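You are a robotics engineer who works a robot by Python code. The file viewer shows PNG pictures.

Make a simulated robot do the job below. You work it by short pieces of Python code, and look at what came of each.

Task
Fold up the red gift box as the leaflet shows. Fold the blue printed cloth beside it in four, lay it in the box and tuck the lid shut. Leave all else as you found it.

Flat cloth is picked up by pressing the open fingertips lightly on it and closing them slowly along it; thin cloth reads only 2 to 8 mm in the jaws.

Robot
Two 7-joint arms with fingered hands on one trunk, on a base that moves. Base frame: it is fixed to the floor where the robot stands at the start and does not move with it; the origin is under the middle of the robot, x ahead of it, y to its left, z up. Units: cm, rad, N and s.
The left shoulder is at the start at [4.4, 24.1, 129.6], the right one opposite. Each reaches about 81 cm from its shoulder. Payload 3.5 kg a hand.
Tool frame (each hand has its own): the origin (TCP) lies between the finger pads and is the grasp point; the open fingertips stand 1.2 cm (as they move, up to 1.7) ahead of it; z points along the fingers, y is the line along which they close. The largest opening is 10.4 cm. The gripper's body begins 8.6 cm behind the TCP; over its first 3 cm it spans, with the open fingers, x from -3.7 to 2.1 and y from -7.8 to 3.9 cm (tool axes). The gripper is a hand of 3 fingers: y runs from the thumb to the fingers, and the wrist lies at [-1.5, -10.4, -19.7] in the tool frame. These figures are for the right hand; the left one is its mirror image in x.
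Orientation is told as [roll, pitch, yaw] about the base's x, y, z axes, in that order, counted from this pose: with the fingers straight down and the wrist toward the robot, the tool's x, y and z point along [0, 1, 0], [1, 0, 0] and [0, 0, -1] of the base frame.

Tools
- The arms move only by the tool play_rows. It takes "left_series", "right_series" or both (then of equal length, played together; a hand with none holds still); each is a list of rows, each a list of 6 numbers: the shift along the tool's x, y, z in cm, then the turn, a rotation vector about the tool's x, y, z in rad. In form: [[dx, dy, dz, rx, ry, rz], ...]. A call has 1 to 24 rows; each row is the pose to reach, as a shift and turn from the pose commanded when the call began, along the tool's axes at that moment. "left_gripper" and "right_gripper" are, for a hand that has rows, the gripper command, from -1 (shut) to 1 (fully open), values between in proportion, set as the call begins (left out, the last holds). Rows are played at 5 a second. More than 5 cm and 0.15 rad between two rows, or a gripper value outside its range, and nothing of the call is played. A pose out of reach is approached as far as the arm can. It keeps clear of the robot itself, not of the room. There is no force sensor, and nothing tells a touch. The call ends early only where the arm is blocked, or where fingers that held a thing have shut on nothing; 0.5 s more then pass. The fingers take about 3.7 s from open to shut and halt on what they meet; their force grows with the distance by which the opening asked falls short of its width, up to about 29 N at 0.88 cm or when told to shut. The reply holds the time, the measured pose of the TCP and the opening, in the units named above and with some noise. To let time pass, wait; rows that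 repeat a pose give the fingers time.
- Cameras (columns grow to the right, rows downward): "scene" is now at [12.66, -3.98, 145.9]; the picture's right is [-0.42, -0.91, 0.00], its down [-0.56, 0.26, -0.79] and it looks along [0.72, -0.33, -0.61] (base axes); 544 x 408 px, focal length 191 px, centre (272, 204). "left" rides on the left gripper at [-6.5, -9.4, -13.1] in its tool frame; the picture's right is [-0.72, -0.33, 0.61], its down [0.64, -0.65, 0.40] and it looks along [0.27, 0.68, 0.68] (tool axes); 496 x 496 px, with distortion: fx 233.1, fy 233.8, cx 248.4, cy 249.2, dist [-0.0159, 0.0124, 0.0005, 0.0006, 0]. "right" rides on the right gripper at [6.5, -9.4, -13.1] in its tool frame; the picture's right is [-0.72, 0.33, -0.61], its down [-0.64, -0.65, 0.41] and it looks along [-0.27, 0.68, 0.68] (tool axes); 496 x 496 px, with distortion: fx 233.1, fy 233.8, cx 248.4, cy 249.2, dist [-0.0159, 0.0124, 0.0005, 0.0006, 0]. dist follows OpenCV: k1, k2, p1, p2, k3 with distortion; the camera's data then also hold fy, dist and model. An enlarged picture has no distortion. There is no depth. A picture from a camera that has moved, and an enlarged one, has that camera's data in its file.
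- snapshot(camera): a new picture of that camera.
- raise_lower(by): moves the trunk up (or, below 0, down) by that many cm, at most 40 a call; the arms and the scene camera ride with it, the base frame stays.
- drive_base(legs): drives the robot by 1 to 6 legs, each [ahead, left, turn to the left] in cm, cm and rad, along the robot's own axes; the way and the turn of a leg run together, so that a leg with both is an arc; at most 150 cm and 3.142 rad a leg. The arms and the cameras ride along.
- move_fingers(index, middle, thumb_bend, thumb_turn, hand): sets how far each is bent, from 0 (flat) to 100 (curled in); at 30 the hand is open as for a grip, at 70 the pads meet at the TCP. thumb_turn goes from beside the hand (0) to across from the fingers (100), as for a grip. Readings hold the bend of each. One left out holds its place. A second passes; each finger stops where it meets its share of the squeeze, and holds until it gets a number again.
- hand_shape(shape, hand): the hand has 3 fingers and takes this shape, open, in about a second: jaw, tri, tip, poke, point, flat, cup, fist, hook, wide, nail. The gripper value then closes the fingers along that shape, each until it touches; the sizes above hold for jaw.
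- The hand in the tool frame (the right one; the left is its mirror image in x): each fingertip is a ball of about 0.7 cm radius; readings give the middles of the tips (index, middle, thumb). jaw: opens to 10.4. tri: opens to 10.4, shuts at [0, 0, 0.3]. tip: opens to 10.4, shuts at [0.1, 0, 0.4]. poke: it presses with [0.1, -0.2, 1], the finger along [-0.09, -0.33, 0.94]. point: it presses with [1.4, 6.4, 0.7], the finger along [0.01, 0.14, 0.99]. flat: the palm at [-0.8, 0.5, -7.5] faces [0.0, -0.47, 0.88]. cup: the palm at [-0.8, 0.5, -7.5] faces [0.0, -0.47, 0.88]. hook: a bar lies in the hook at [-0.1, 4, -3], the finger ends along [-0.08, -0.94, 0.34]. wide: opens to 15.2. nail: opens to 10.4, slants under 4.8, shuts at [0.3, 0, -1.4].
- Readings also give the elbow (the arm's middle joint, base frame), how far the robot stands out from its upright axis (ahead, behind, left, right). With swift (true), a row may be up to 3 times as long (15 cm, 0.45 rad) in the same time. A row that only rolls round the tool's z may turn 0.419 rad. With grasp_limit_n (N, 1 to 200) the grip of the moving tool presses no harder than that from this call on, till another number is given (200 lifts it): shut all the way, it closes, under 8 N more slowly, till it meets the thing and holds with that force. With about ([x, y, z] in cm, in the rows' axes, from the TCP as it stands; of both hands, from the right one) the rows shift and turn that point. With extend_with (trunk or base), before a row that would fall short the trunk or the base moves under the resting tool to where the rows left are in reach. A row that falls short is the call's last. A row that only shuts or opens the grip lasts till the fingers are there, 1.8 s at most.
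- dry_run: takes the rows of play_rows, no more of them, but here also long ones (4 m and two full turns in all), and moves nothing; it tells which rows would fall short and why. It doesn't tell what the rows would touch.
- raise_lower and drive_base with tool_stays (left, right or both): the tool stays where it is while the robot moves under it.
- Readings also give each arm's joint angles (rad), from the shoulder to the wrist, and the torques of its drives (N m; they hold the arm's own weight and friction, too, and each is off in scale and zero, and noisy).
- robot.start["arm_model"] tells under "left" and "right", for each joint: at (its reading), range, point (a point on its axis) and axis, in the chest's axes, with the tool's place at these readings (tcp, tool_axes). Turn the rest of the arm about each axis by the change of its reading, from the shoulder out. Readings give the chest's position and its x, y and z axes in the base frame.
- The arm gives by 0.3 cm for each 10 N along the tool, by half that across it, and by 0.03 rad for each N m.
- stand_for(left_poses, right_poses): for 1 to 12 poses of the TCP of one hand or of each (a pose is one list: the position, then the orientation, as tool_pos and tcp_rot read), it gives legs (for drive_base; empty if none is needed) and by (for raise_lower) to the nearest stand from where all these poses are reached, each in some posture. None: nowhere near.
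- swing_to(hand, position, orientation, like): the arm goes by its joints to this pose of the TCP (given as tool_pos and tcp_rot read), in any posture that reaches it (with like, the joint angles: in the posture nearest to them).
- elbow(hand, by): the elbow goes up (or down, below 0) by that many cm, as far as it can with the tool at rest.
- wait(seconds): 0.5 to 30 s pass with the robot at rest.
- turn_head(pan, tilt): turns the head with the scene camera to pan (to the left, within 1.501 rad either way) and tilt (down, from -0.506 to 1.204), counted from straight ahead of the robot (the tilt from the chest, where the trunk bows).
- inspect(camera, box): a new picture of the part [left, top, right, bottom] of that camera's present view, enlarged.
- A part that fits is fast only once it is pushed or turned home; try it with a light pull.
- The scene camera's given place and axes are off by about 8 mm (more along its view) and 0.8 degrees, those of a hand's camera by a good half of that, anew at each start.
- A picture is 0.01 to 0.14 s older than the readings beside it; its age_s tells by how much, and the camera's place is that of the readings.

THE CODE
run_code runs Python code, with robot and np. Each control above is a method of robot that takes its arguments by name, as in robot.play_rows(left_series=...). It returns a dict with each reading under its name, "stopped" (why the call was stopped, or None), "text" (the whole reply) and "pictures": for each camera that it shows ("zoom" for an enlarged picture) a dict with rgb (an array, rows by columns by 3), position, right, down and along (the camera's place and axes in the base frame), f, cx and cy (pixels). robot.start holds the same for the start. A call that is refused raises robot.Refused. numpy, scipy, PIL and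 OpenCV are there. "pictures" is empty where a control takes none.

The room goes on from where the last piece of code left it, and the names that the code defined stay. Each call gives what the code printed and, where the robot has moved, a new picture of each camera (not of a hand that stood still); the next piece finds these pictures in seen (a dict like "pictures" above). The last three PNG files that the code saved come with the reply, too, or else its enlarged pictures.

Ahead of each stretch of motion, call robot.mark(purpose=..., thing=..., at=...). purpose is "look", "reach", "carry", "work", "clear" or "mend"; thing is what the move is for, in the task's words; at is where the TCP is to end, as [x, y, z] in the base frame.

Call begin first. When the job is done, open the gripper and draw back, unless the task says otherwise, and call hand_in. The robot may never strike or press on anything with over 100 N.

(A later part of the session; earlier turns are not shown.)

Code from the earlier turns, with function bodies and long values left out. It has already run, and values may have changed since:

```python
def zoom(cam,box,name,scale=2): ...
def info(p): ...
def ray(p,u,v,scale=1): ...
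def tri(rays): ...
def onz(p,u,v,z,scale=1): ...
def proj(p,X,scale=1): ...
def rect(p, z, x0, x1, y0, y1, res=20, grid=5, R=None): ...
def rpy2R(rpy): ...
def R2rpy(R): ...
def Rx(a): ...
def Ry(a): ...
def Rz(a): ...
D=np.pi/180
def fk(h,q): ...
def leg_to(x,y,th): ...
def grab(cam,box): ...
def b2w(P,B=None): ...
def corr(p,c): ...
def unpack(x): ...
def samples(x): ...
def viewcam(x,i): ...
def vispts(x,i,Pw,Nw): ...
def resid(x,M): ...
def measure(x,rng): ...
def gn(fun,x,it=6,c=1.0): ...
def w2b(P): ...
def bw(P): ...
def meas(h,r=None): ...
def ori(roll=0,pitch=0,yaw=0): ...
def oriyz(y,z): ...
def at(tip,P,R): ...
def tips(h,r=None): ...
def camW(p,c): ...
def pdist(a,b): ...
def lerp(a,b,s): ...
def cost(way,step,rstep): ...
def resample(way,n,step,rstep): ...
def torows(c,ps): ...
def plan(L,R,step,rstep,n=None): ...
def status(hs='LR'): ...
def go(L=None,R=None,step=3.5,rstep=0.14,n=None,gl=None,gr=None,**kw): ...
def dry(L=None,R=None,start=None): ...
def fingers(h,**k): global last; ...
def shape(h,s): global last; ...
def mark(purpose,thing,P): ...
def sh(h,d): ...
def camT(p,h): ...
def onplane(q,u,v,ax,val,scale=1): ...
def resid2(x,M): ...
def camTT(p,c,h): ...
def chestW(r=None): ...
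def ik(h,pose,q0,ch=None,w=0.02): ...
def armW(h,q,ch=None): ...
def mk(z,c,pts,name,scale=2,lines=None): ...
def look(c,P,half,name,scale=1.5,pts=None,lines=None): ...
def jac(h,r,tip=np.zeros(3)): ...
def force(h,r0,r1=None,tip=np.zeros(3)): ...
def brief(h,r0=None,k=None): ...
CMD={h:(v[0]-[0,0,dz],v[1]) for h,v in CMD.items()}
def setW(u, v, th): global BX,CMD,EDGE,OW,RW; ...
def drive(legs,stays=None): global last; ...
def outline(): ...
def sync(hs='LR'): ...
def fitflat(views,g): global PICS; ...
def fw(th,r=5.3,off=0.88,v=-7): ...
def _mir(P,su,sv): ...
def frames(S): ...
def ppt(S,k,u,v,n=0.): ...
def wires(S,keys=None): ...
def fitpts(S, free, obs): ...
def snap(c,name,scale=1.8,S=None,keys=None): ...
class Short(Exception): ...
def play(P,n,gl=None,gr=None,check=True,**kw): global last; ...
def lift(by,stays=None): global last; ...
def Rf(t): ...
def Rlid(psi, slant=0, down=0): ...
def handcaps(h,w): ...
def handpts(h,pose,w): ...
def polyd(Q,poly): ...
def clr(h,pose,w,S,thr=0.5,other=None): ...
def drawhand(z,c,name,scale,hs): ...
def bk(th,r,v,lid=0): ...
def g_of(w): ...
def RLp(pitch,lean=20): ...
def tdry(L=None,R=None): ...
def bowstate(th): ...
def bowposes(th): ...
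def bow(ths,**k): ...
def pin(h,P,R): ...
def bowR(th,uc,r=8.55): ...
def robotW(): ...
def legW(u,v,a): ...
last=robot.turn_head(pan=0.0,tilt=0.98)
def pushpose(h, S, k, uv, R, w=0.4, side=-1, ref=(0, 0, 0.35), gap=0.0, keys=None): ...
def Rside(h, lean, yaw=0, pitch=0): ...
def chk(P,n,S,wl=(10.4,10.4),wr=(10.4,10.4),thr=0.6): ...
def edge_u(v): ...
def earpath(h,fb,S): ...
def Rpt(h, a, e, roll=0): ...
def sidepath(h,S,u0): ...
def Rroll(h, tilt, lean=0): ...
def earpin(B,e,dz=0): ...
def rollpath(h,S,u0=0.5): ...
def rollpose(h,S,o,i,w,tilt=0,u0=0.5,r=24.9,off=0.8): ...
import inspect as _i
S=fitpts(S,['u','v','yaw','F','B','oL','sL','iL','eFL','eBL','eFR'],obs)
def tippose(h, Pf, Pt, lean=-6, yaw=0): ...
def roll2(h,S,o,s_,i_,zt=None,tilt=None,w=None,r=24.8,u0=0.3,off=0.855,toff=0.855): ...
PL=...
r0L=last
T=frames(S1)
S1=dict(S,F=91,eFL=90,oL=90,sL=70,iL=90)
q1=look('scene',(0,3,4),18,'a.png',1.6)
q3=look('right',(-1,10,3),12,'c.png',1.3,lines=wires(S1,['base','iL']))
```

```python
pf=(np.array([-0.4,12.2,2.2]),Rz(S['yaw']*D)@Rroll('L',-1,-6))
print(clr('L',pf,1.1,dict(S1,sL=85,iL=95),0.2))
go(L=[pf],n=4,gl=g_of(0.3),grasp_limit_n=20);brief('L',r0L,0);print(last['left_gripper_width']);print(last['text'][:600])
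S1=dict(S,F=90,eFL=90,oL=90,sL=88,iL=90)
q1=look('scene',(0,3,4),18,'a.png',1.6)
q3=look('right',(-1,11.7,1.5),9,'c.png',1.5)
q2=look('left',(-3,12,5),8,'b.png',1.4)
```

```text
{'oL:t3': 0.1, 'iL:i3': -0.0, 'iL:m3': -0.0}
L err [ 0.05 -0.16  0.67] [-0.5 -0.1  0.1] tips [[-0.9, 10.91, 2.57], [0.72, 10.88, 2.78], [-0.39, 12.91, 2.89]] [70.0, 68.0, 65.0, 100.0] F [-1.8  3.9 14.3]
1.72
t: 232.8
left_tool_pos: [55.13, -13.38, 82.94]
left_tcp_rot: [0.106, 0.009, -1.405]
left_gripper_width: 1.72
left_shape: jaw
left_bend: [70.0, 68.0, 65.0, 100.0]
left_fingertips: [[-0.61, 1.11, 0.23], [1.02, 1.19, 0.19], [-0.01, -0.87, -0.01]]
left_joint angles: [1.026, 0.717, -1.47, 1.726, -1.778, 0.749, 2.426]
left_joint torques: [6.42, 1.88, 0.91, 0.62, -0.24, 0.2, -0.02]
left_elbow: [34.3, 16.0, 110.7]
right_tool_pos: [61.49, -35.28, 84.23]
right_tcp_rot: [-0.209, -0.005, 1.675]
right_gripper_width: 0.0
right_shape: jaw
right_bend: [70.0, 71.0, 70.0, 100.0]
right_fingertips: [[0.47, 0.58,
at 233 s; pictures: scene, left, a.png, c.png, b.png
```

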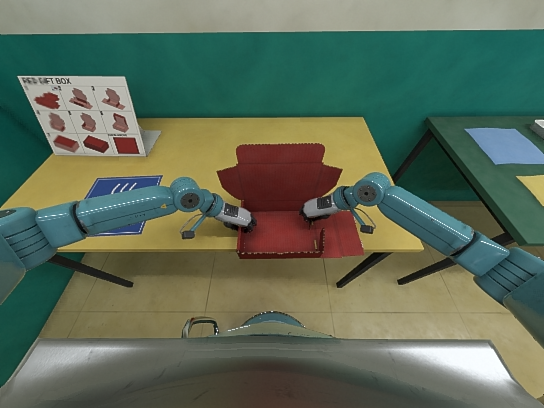

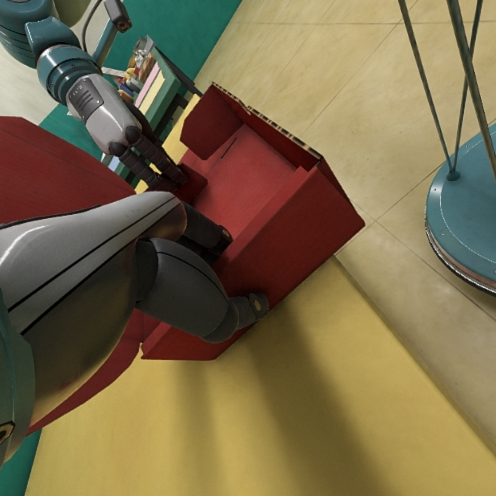

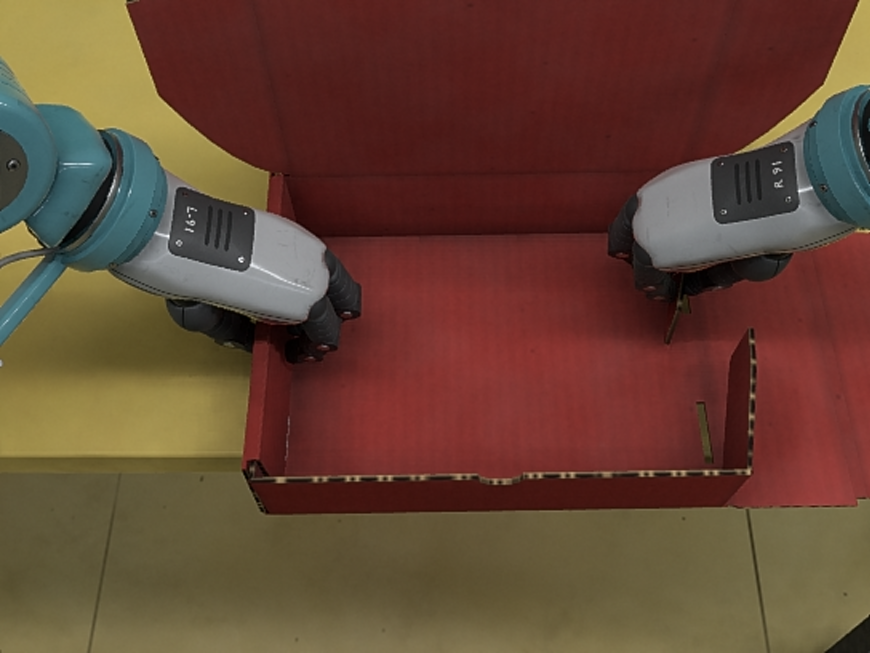

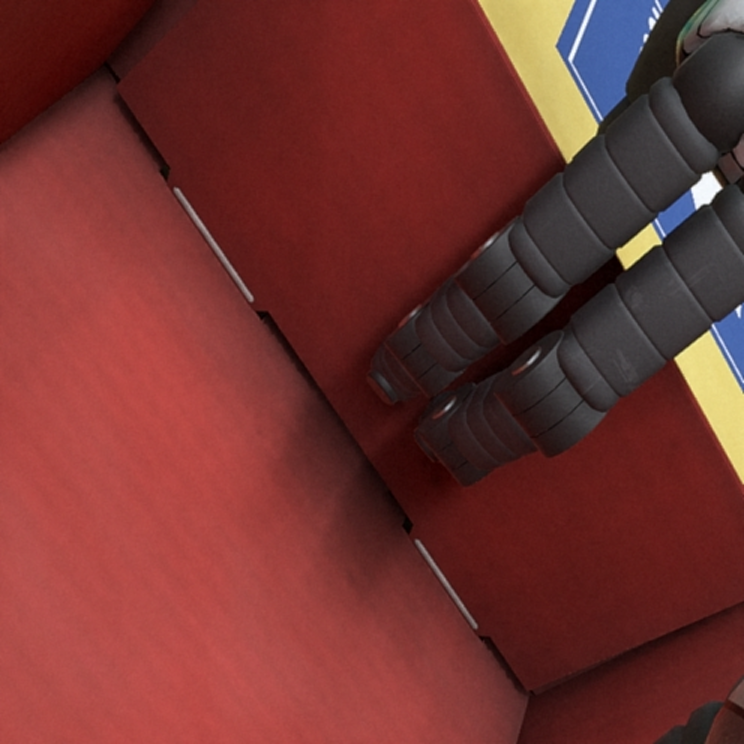

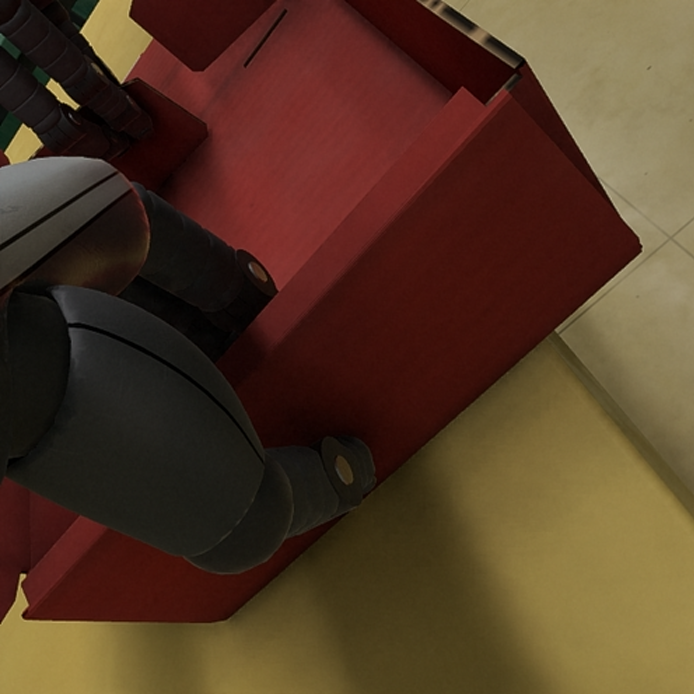

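```python
S=dict(S1);S['v']=0.1
qa=look('right',(-4.8,11.6,0.4),3.2,'a.png',1.6)
qb=look('right',(4.4,11.7,0.4),3.2,'b.png',1.6)
qc=look('scene',(-4.8,11.6,2),6,'c.png',1.6)
print(CMD['L'][0],meas('L')[0])
```

```text
[-0.4 12.2  2.2] [-0.355 12.039  2.871]
at 233 s; pictures: a.png, b.png, c.png
```

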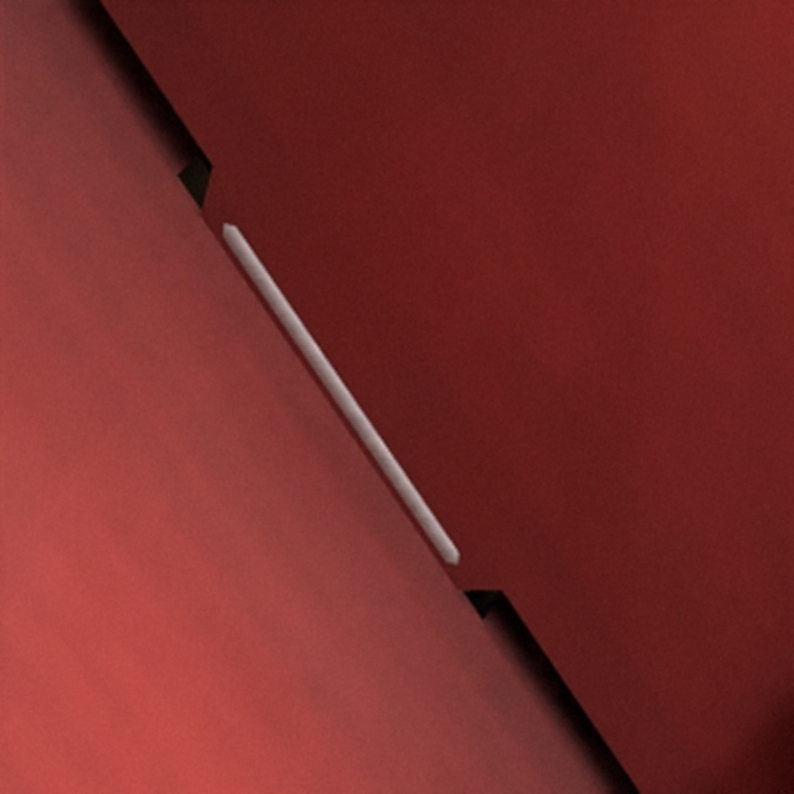

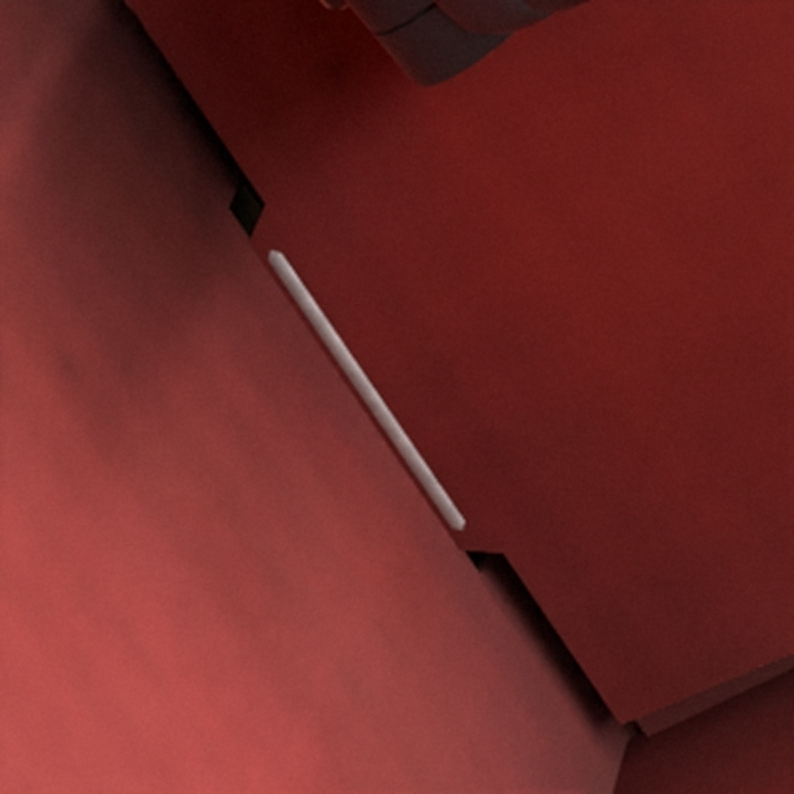

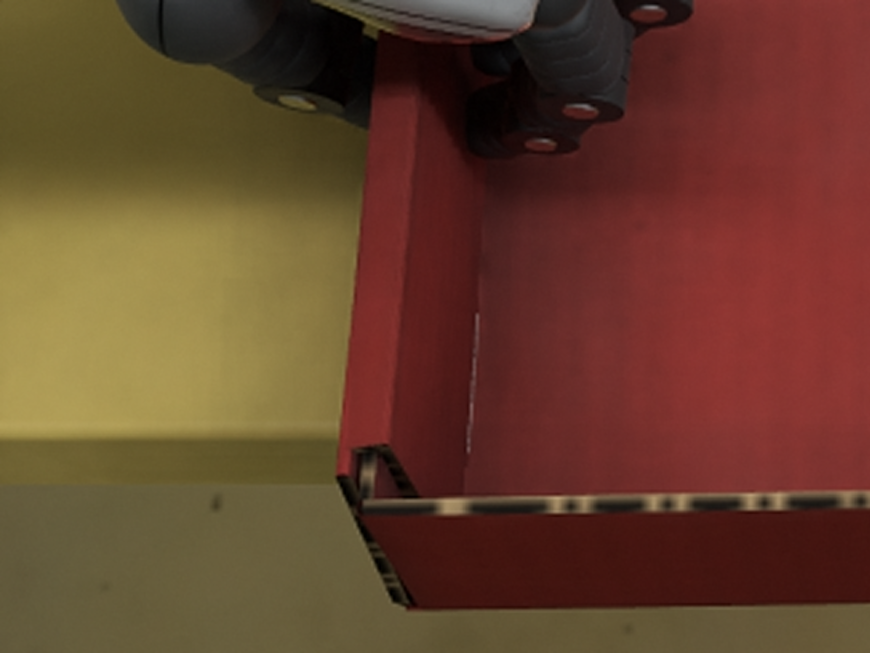

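```python
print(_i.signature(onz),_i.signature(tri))
for z in (7.0,7.3):
    print(z,[np.round(onz(qc,np.array(uv)/1.6,z),2) for uv in [(340,473),(352,450),(388,445),(378,45),(418,50),(365,505)]])
    print(z,[np.round(onz(q2,np.array(uv)/1.4,z),2) for uv in [(464,88),(503,92),(512,95),(24,612)]])
```

```text
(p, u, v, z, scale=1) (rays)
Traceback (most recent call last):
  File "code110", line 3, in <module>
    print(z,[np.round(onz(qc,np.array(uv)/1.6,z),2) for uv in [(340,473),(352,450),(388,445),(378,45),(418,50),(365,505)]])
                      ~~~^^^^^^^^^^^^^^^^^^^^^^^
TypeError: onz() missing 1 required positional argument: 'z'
at 233 s; pictures: none, as the robot has not moved
```

```python
for z in (7.0,7.3):
    print(z,[np.round(onz(qc,*uv,z,1.6),2) for uv in [(340,473),(352,450),(388,445),(378,45),(418,50),(365,505)]])
    print(z,[np.round(onz(q2,*uv,z,1.4),2) for uv in [(464,88),(503,92),(512,95),(24,612)]])
Rp=Ry(-22*D)@Rz(S['yaw']*D)@ori(0,0,90)
pp=at((0,0,.35),(-4.8,11.9,7.85),Rp)
S.update(oL=90,sL=80,iL=100)
print(clr('R',pp,0.4,S,0.5,('L',meas('L'),1.0)))
w1=(np.array([2.5,-9.6,9.5]),CMD['R'][1]);w2=(pp[0]+[0,-2,2.2],Rp);w3=(pp[0]+[0,0,1],Rp)
tdry(R=[w1,w2,w3,pp])
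```

```text
7.0 [array([-9.27, 12.11,  7.  ]), array([-8.88, 11.96,  7.  ]), array([-8.79, 11.39,  7.  ]), array([-1.56, 12.41,  7.  ]), array([-1.64, 11.7 ,  7.  ]), array([-9.79, 11.64,  7.  ])]
7.0 [array([-8.68, 11.09,  7.  ]), array([-9.06, 11.96,  7.  ]), array([-9.12, 12.19,  7.  ]), array([ 8.28, 12.52,  7.  ])]
7.3 [array([-9.38, 12.05,  7.3 ]), array([-9. , 11.9,  7.3]), array([-8.9 , 11.33,  7.3 ]), array([-1.71, 12.35,  7.3 ]), array([-1.8 , 11.64,  7.3 ]), array([-9.9 , 11.58,  7.3 ])]
7.3 [array([-8.67, 11.46,  7.3 ]), array([-9.04, 12.3 ,  7.3 ]), array([-9.1 , 12.51,  7.3 ]), array([ 7.68, 12.83,  7.3 ])]
{'oL:i3': -0.0, 'sL:i3': -0.0, 'sL:t3': 0.2, 'iL:t3': 0.2}
every row is in reach
at 233 s; pictures: scene
```

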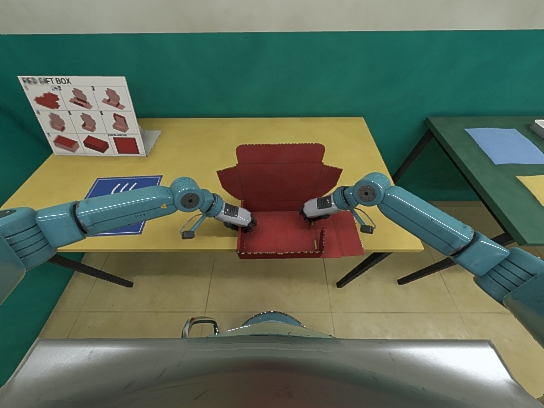

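```python
Rp=Ry(-16*D)@Rz(S['yaw']*D)@ori(0,0,90)
pp=at((0,-1.0,.3),(-4.6,11.55,7.95),Rp)
print(clr('R',pp,0.4,S,0.8,('L',meas('L'),1.0)))
mark('clear','back right ear of the gift box',(2.5,-9.6,9.5))
go(R=[sh('R',(0,0,0.5))],n=2,gr=g_of(1.2))
w1=(np.array([2.3,-10.2,9.3]),CMD['R'][1]);w2=(pp[0]+[0,-4,2.0],Rp);w3=(pp[0]+[0,0,0.9],Rp)
go(R=[w1],n=2)
mark('reach','top of the left wall of the gift box',w3[0])
go(R=[w2,w3],step=3.5,gr=g_of(0.4))
r0R=last;brief('R');print(last['right_gripper_width'])
qa=look('right',(-4.8,11.6,3.5),7,'a.png',1.6)
qc=look('scene',(-2,11.6,4),8,'c.png',1.6)
```

```text
{'eFL:t3': 0.7, 'oL:i3': 0.5, 'oL:t3': 0.4, 'sL:i3': 0.5, 'sL:t3': 0.1, 'iL:t3': 0.1, 'hand:m2': 0.7, 'hand:m3': 0.7}
R err [-0.05  0.11  0.07] [-0.1  0.  -0.1] tips [[-5.29, 13.54, 8.66], [-3.58, 13.49, 9.1], [-4.67, 11.68, 8.92]] [68.0, 69.0, 68.0, 100.0] 
0.32
at 237 s; pictures: scene, right, a.png, c.png
```

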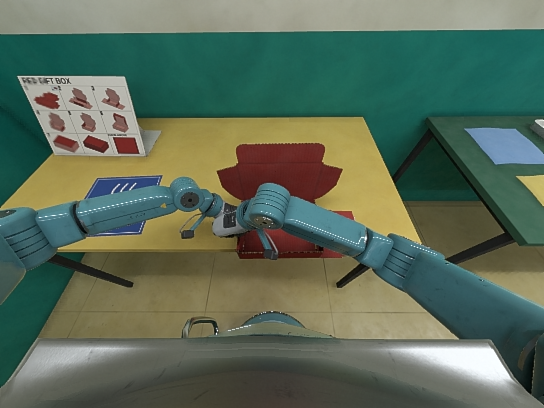

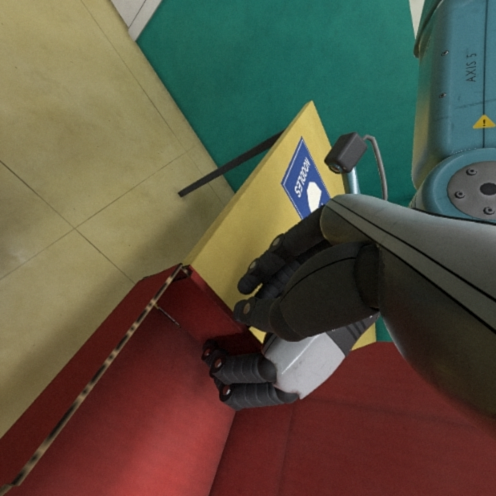

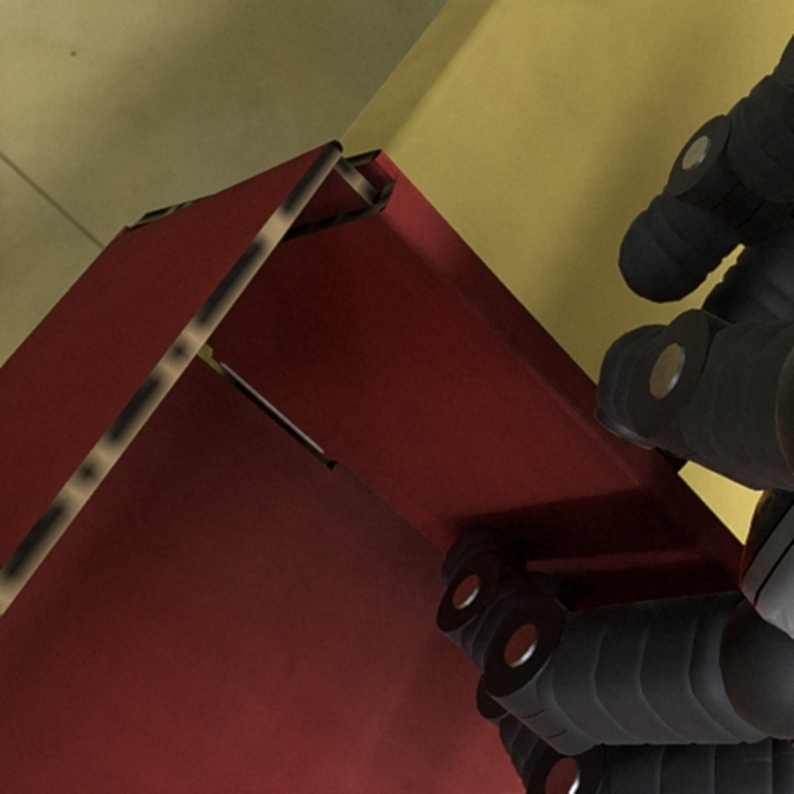

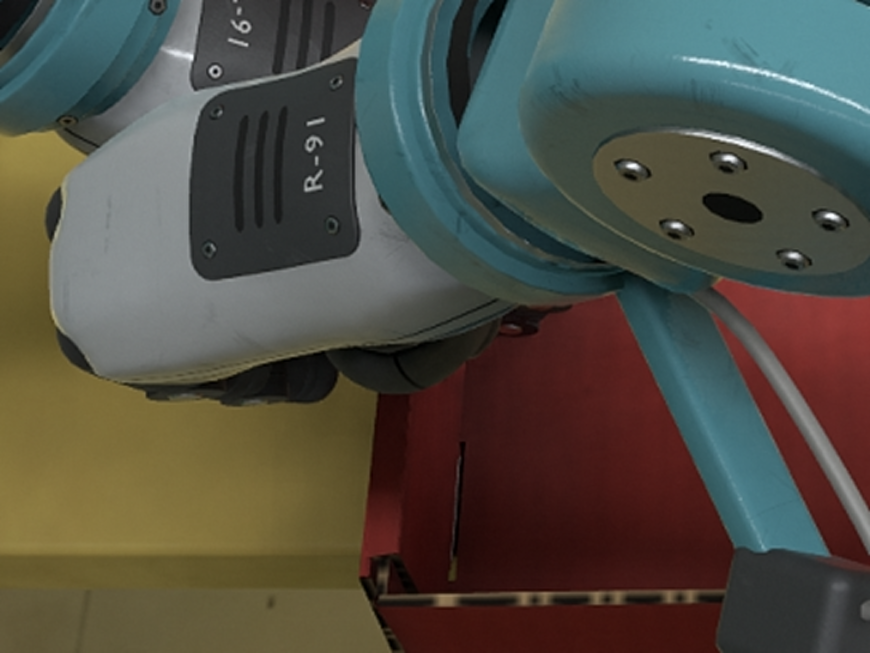

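```python
brief('L',r0L,0);print(last['left_gripper_width'])
qa=look('right',(-4.6,11.5,0.4),3.2,'a.png',1.6)
qb=look('right',(-8.3,11.8,7),1.8,'b.png',1.3)
q2=look('left',(-3,12,5),8,'c.png',1.4)
```

```text
L err [ 0.14 -0.08  0.57] [-0.7  0.1 -0.1] tips [[-0.68, 11.14, 2.53], [0.86, 11.06, 2.66], [-0.33, 12.99, 2.76]] [70.0, 69.0, 65.0, 100.0] F [-0.4  4.6 12.7]
1.56
at 237 s; pictures: a.png, b.png, c.png
```

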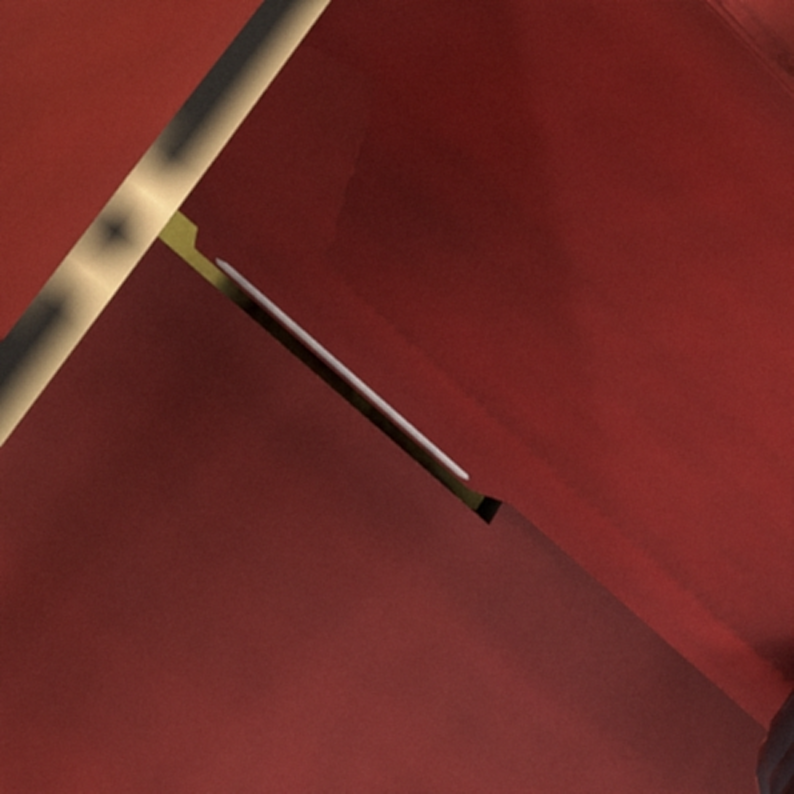

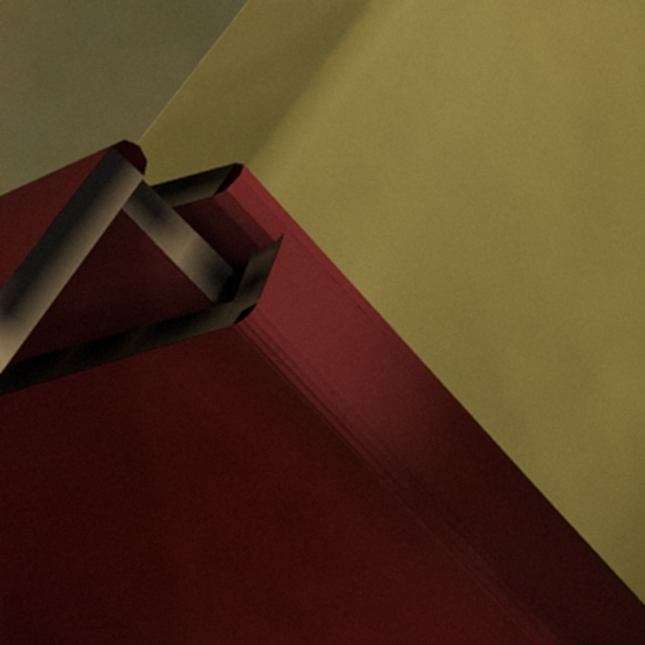

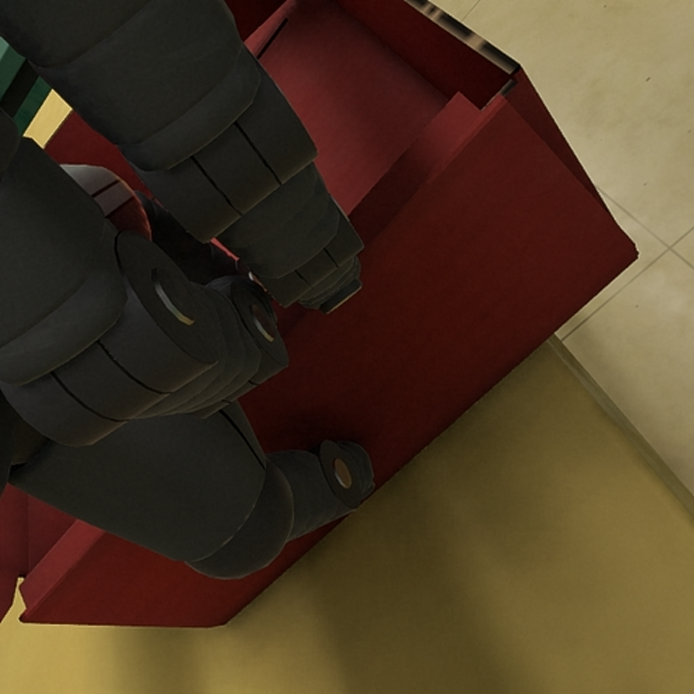

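```python
mark('work','left inner wall of the gift box',pp[0]+[0,0,-0.8])
go(R=[(pp[0]+[0,-0.1,-0.9],Rp)],n=3);brief('R',r0R,2);brief('L',r0L,0)
qa=look('right',(-4.6,11.5,0.4),3.2,'a.png',1.6)
qb=look('right',(-6,11.8,7),4,'b.png',1.3)
```

```text
R err [-0.06  0.15  0.72] [ 0.1 -0.3 -0.1] tips [[-5.29, 13.48, 7.51], [-3.58, 13.56, 8.06], [-4.59, 11.57, 7.77]] [68.0, 68.0, 68.0, 100.0] F [-0.7 -1.2 13.7]
L err [ 0.11 -0.11  0.58] [-0.4 -0.2  0.1] tips [[-0.7, 11.11, 2.53], [0.84, 11.04, 2.67], [-0.35, 12.96, 2.78]] [70.0, 69.0, 65.0, 100.0] F [-0.2  4.6 12.4]
at 238 s; pictures: scene, right, a.png, b.png
```

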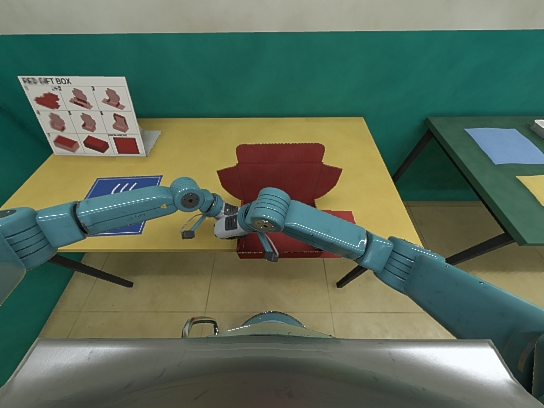

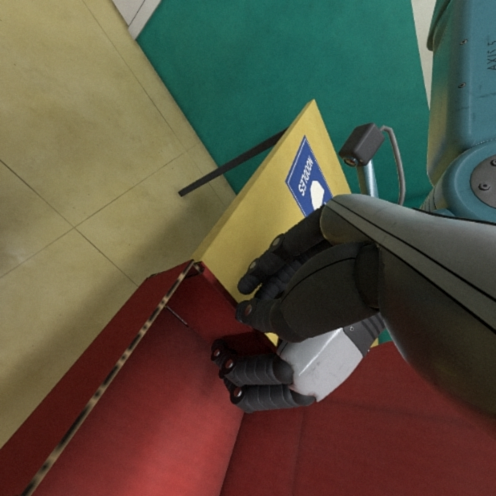

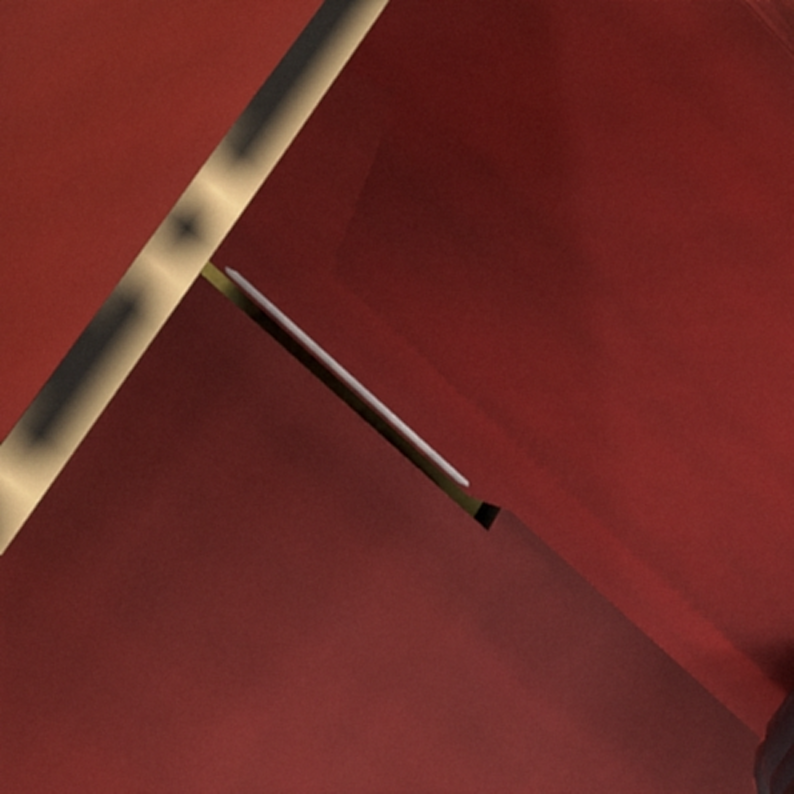

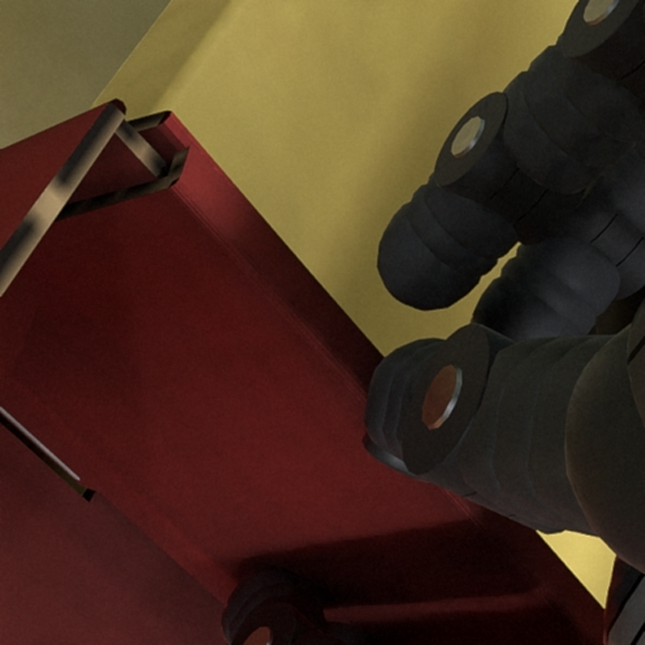

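```python
go(R=[sh('R',(0.15,0,-0.8))],n=2);brief('R',r0R,2);brief('L',r0L,0)
qa=look('right',(-4.6,11.5,0.4),3.2,'a.png',1.6)
```

```text
R err [-0.18  0.31  1.5 ] [ 0.2 -0.5 -0.1] tips [[-5.26, 13.65, 7.49], [-3.55, 13.72, 8.04], [-4.49, 12.0, 7.81]] [68.0, 69.0, 69.0, 100.0] F [-3.6 -3.2 27.4]
L err [ 0.09 -0.06  0.59] [-0.3 -0.3  0.1] tips [[-0.73, 11.16, 2.54], [0.84, 11.17, 2.72], [-0.33, 13.02, 2.69]] [70.0, 70.0, 65.0, 100.0] F [ 1.1  5.  11. ]
at 238 s; pictures: scene, a.png
```

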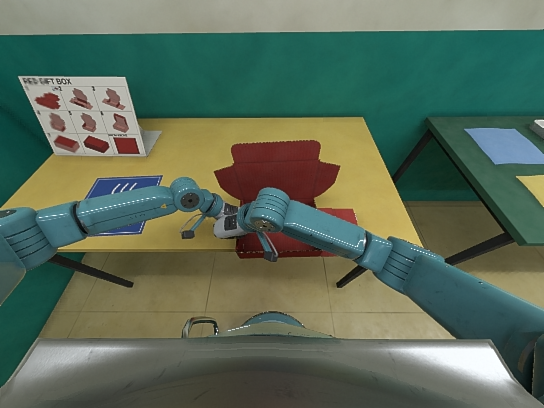

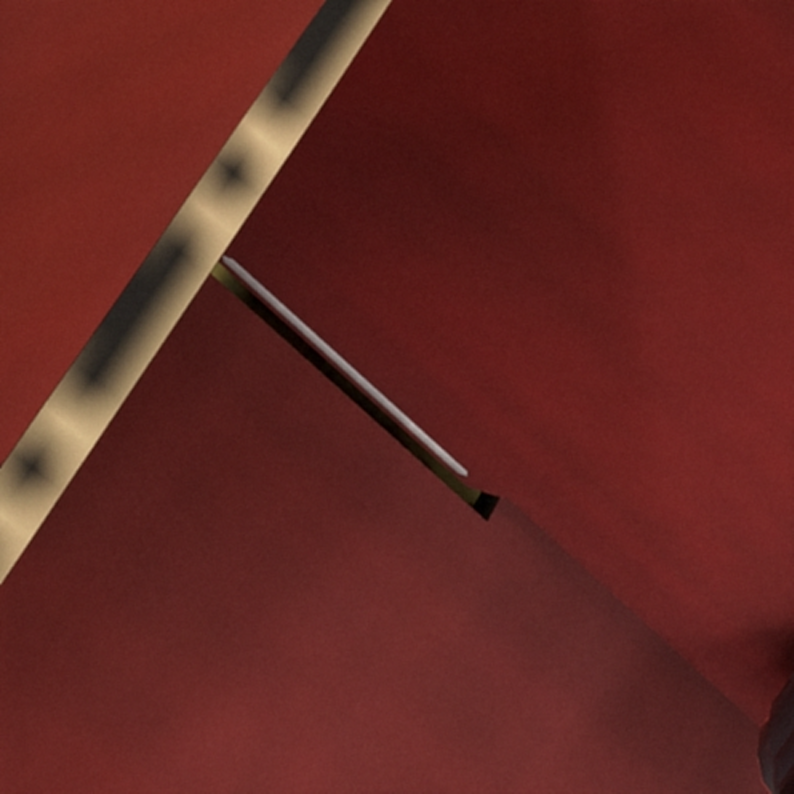

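```python
S.update(yaw=3.5,v=0.1,u=0.3,sL=90,iL=90,oL=90,F=89,B=89,eFL=90,eBL=90,eBR=85,eFR=80,oR=0,sR=0,iR=0)
SP=sidepath('R',S,-8.2)
for s,p in SP: print(s['oR'],p[0].round(1),clr('R',p,0.4,s,0.2))
hov=(np.array([-13.5,-20,3.]),Rpt('R',32,3))
mid=(np.array([-8,-8,14.]),lerp(CMD['R'],hov,0.4)[1])
P,n=plan(None,[sh('R',(0,-1,4.5)),mid,hov],4,0.145);print(n)
tdry(R=P['R'][::1][:24])
tdry(R=[hov]+[p for s,p in SP])
print(robotW(),[edge_u(v) for v in (-18,0,12)])
```

```text
0 [ -7.1 -18.6  -1.4] {'oR:i3': 0.0, 'sR:i2': 0.0, 'sR:i3': 0.0, 'iR:i2': -0.0, 'iR:i3': 0.1, 'table:i3': -1.5, 'table:m2': -3.3, 'table:m3': -3.2}
10 [ -7.1 -18.8  -0.2] {'oR:i3': -0.0, 'sR:i2': 0.2, 'sR:i3': -0.0, 'iR:i2': 0.1, 'iR:i3': 0.1, 'table:i3': -0.3, 'table:m2': -2.1, 'table:m3': -2.0}
20 [ -7.1 -18.8   1.1] {'oR:i3': -0.0, 'oR:t3': 0.0, 'sR:i3': -0.0, 'iR:i3': 0.2, 'table:m2': -0.8, 'table:m3': -0.8}
30 [ -6.2 -18.6   2.1] {'oR:i3': 0.2, 'oR:t3': -0.0, 'sR:i3': 0.2}
42 [ -4.8 -18.7   3.8] {'oR:t2': 0.0, 'oR:t3': -0.0, 'sR:t2': 0.1, 'sR:t3': 0.1}
55 [ -3.6 -18.2   5.7] {'oR:t3': 0.1, 'sR:t3': -0.0, 'iR:t3': 0.0}
68 [ -2.3 -17.1   7.6] {'iR:t3': -0.0}
80 [ -2.4 -15.4   8.4] {'iR:t3': -0.0}
90 [ -2.5 -13.9   8.8] {'iR:t3': -0.0}
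99 [ -2.6 -12.6   8.9] {'iR:t3': -0.0}
21
every row is in reach
every row is in reach
(np.float64(-41.76046342140948), np.float64(1.4890370794186865), np.float64(0.01768992405774351)) [np.float64(-5.288014089547214), np.float64(-5.588586406292102), np.float64(-5.788967950788693)]
at 238 s; pictures: scene
```

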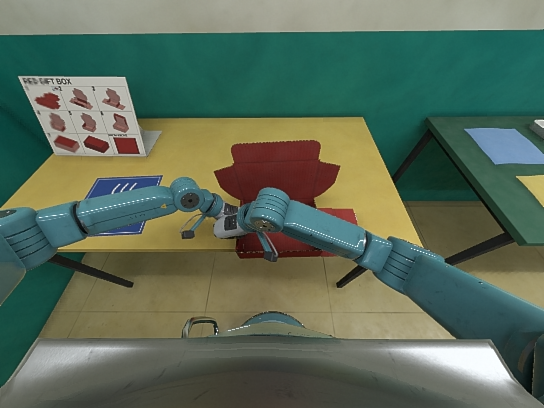

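```python
mark('reach','right side wall of the gift box',hov[0])
chk(P,n,S,(1,1),(0.4,0.4),0.5)
play(P,n);brief('R');brief('L',r0L,0)
q1=look('scene',(0,-6,2),21,'a.png',1.9)
q3=look('right',(-7,-17,0),10,'c.png',1.4)
```

```text
0 L [-0.4 12.2  2.2] {} R [-4.6 11.6 10.4] {'hand:m1': 0.0, 'hand:m2': 0.0, 'hand:m3': -0.0, 'hand:t3': 0.4}
1 L [-0.4 12.2  2.2] {} R [-4.9  9.4 11.3] {'hand:m2': -0.3, 'hand:m3': -0.4}
R err [-0.03  0.06  0.  ] [ 0.1  0.1 -0.1] tips [[-12.71, -20.5, 3.61], [-12.81, -20.59, 1.81], [-13.83, -18.89, 3.02]] [68.0, 69.0, 67.0, 100.0] 
L err [ 0.13 -0.14  0.58] [-0.4 -0.1  0.1] tips [[-0.81, 11.07, 2.48], [0.88, 11.08, 2.71], [-0.29, 12.93, 2.68]] [70.0, 70.0, 65.0, 100.0] F [-0.5  3.4 12.9]
at 243 s; pictures: scene, right, a.png, c.png
```

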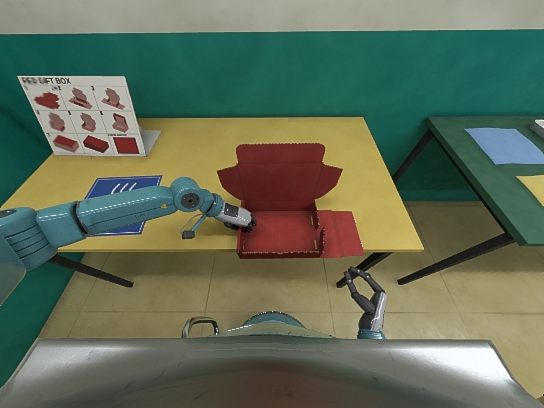

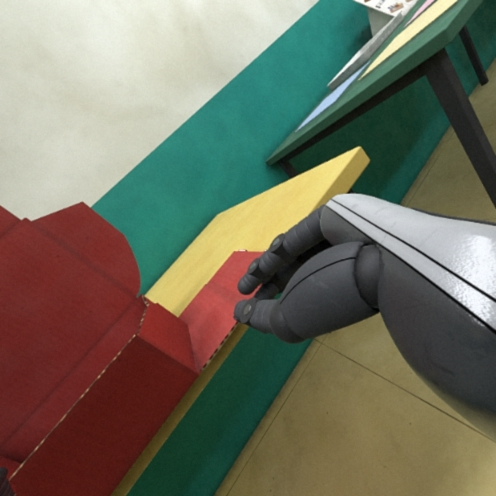

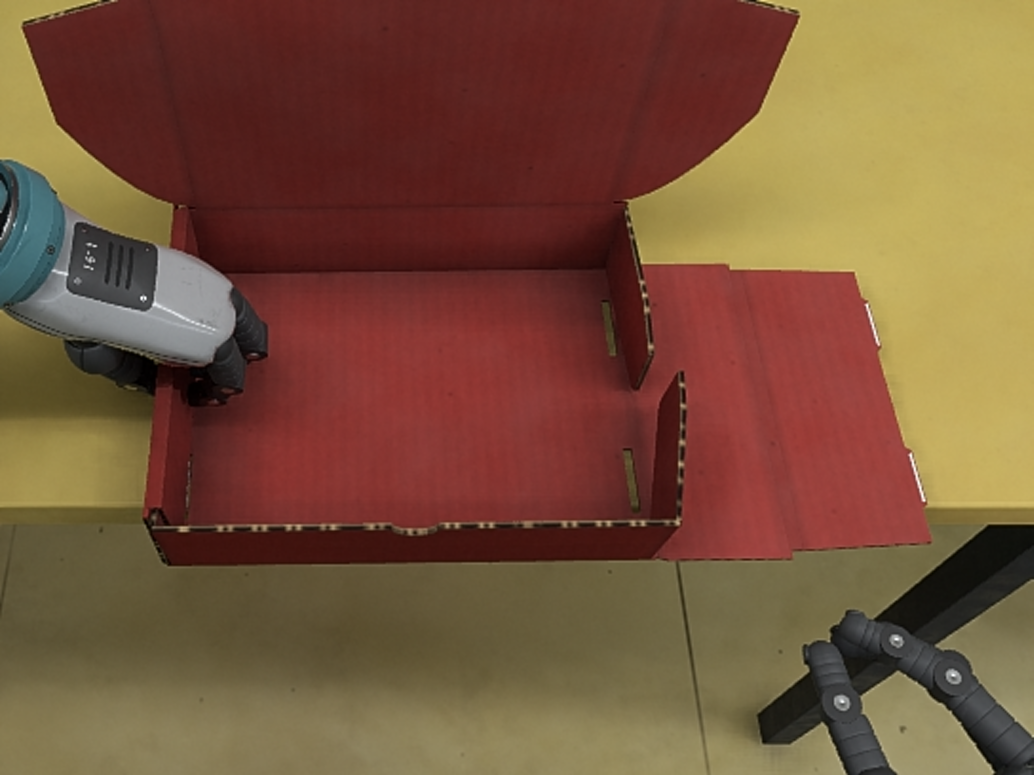

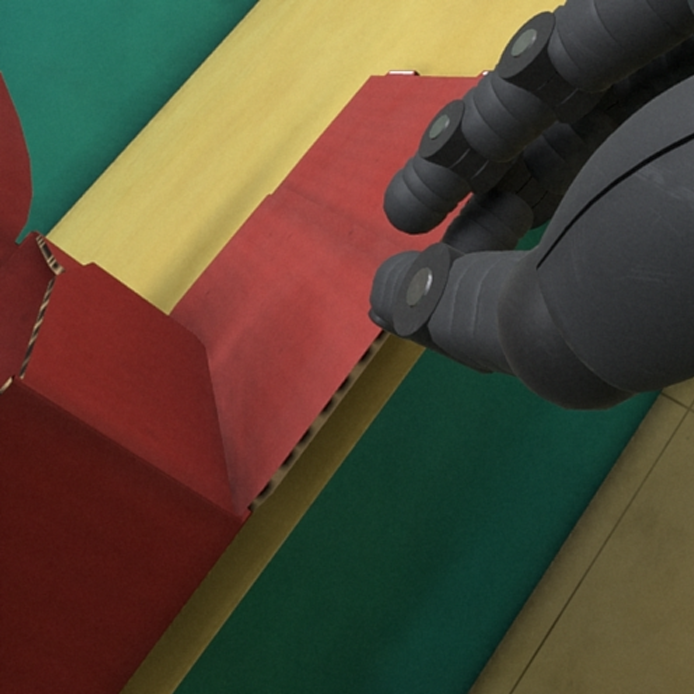

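```python
obs=[(q1,1.9,(605,301),'base',6.35,-11.72),(q1,1.9,(612,356),'base',2.8,-11.72),(q1,1.9,(628,449),'base',-2.8,-11.72),(q1,1.9,(637,512),'base',-6.35,-11.72),
(q1,1.9,(792,559),'oR',-8.82,-19.08),(q1,1.9,(727,264),'oR',8.82,-19.08),(q1,1.9,(931,543),'iR',-8.1,-26.5),(q1,1.9,(854,272),'iR',8.1,-26.5),(q1,1.9,(166,565),'oL',-8.82,12.32),
(q1,1.9,(681,521),'F',-15.5,-12.1),(q1,1.9,(150,528),'F',-15.5,12.1),(q1,1.9,(627,203),'B',15.5,-12.1),(q1,1.9,(682,372),'eFR',-13.7,-20.3),(q1,1.9,(651,355),'eBR',13.7,-20.3)]
S=fitpts(S,['u','v','yaw','F','B','eFR','eBR'],obs)
print([onz(q1,*uv,0,1.9).round(1) for uv in [(50,508),(1000,506)]])
Rh=Rz(S['yaw']*D)@Ry(-6*D)@ori(0,0,-90)
hold=(np.array([0.5,3.3,0.4]),Rh)
print(clr('L',(hold[0]+[0,0,1],Rh),9,S,1.0))
```

```text
{'u': 0.0, 'v': 0.1, 'yaw': 1.7, 'F': 85.0, 'B': 91.4, 'eFR': 77.7, 'eBR': 86.1} res [ 0.03  0.01  0.09 -0.01 -0.05  0.01 -0.03  0.07 -0.15 -0.01 -0.1  -0.02
  0.09  0.    0.03  0.03  0.04  0.06  0.02  0.03 -0.05 -0.01  0.06 -0.06
  0.03 -0.15  0.    0.04]
[array([-6.1, 18.6,  0. ]), array([ -5.2, -30.7,   0. ])]
{'base:i3': 0.0, 'base:m3': 0.1, 'base:t3': 0.2, 'table:i3': 0.3, 'table:m3': 0.4, 'table:t3': 0.4}
at 243 s; pictures: none, as the robot has not moved
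```

```python
q4=look('right',(8,-12,14),16,'b.png',1.5)
Sx=fitpts(S,['lid','dR','dL'],[(q1,1.9,(798,13),'dR',29.6,-17.1),(q1,1.9,(757,111),'dR',22.8,-17.1),(q1,1.9,(23,23),'dL',29.6,17.1),(q1,1.9,(57,123),'dL',22.8,17.1)])
q5=look('scene',(8,0,16),22,'a.png',1.9,lines=wires(S,['lid','T','dL','dR','B']))
```

```text
{'lid': -1.5, 'dR': -1.0, 'dL': 0.1} res [ 0.   -0.04 -0.02  0.04 -0.02  0.03 -0.01 -0.04]
at 243 s; pictures: b.png, a.png
```

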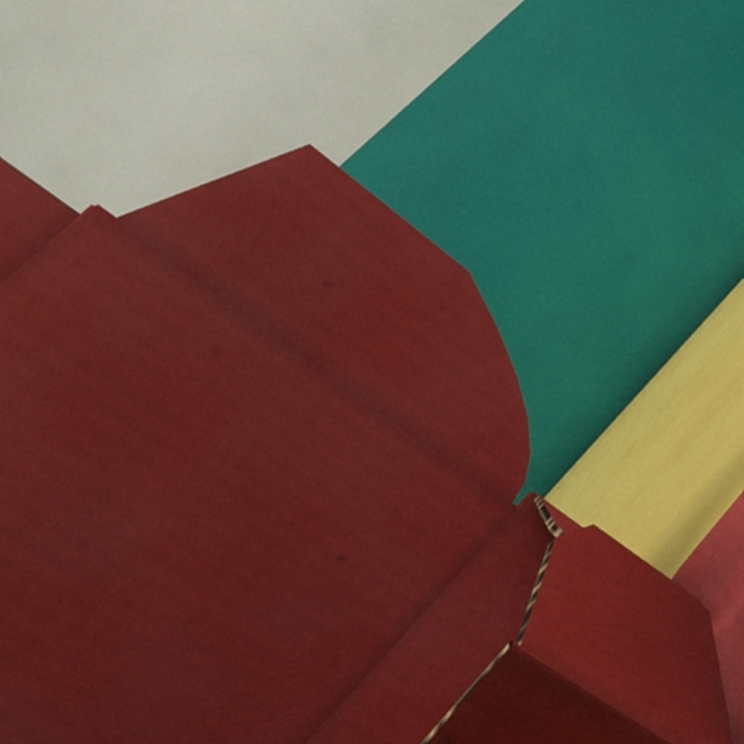

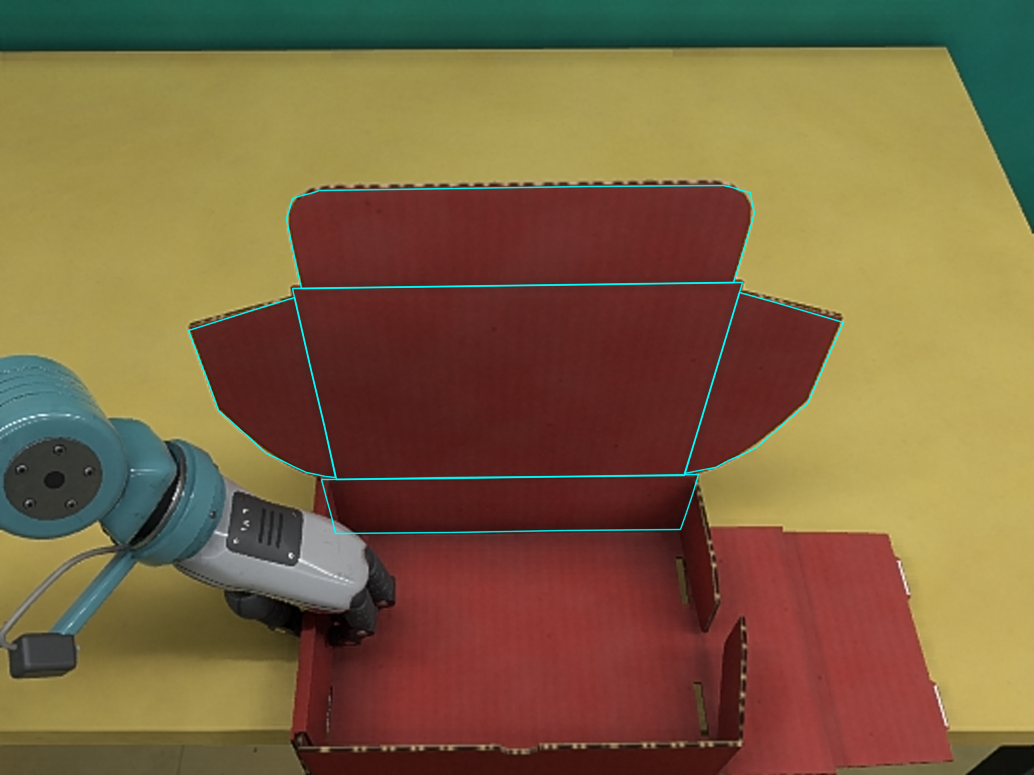

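```python
S['lid']=-1.5
def safe(P,n,S,wl=(10.4,10.4),wr=(10.4,10.4),thr=0.25,ignore=(),first=0):
    bad=[]
    for i in range(first,n):
        W=lambda w:w[0]+np.clip(w[1]-w[0],-i*0.56,i*0.56)
        pl=P['L'][i] if 'L' in P else meas('L');pr=P['R'][i] if 'R' in P else meas('R')
        a=clr('L',pl,W(wl),S,thr,('R',pr,W(wr))) if 'L' in P else {};b=clr('R',pr,W(wr),S,thr,('L',pl,W(wl))) if 'R' in P else {}
        a={k:v for k,v in a.items() if not any(k.startswith(g) for g in ignore)};b={k:v for k,v in b.items() if not any(k.startswith(g) for g in ignore)}
        if a or b: bad.append(1);print(i,'L',pl[0].round(1),a,'R',pr[0].round(1),b)
    if bad: raise Short('clearance')
SP=[(s,(p[0]+[0,0.5,0],p[1])) for s,p in sidepath('R',S,-8.2)]
for s,p in SP: print(s['oR'],p[0].round(1))
mark('clear','left wall of the gift box',(-0.4,12.1,9))
go(L=[sh('L',(0,-0.1,1.0))],n=3,gl=g_of(3.0))
under=(SP[0][1][0]+[0,0,-0.35],SP[0][1][1])
wl=[(np.array([-0.3,12.0,8.9]),CMD['L'][1]),(np.array([0.2,7,9.4]),Rh),(np.array([0.5,3.8,7.5]),Rh),(hold[0]+[0,0,1.6],Rh)]
wr=[(under[0]+[-3.5,-1.3,0],under[1]),under]
P,n=plan(wl,wr,2.0,0.12);print(n)
safe(P,n,S,(3,9),(0.4,0.4),ignore=('table',))
mark('reach','floor of the gift box, to hold it down',hold[0])
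play(P,n,gl=g_of(9));r0L=last;r0R=last
brief('L');brief('R');print(last['left_gripper_width'])
q1=look('scene',(0,0,2),21,'a.png',1.9)
q3=look('right',(-7,-17,0),10,'c.png',1.4)
q2=look('left',(-4.6,11.5,0.4),4,'b.png',1.4)
```

```text
0 [ -7.9 -17.8  -1.4]
10 [ -7.9 -18.1  -0.2]
20 [ -7.9 -18.1   1.1]
30 [ -7.  -18.    2.1]
42 [ -5.7 -18.    3.8]
55 [ -4.4 -17.6   5.7]
68 [ -3.1 -16.5   7.6]
80 [ -3.2 -14.8   8.4]
90 [ -3.2 -13.3   8.8]
99 [ -3.2 -12.    8.9]
11
STOP stopped in row 11 (left hand): the arm was blocked; the commanded pose is now the measured one {'stopped in row 11 (left hand)': 'the arm was blocked; the commanded pose is now the measured one'}
Traceback (most recent call last):
  File "code120", line 21, in <module>
    play(P,n,gl=g_of(9));r0L=last;r0R=last
    ~~~~^^^^^^^^^^^^^^^^
Short: ended early
at 248 s; pictures: scene, right, left
```

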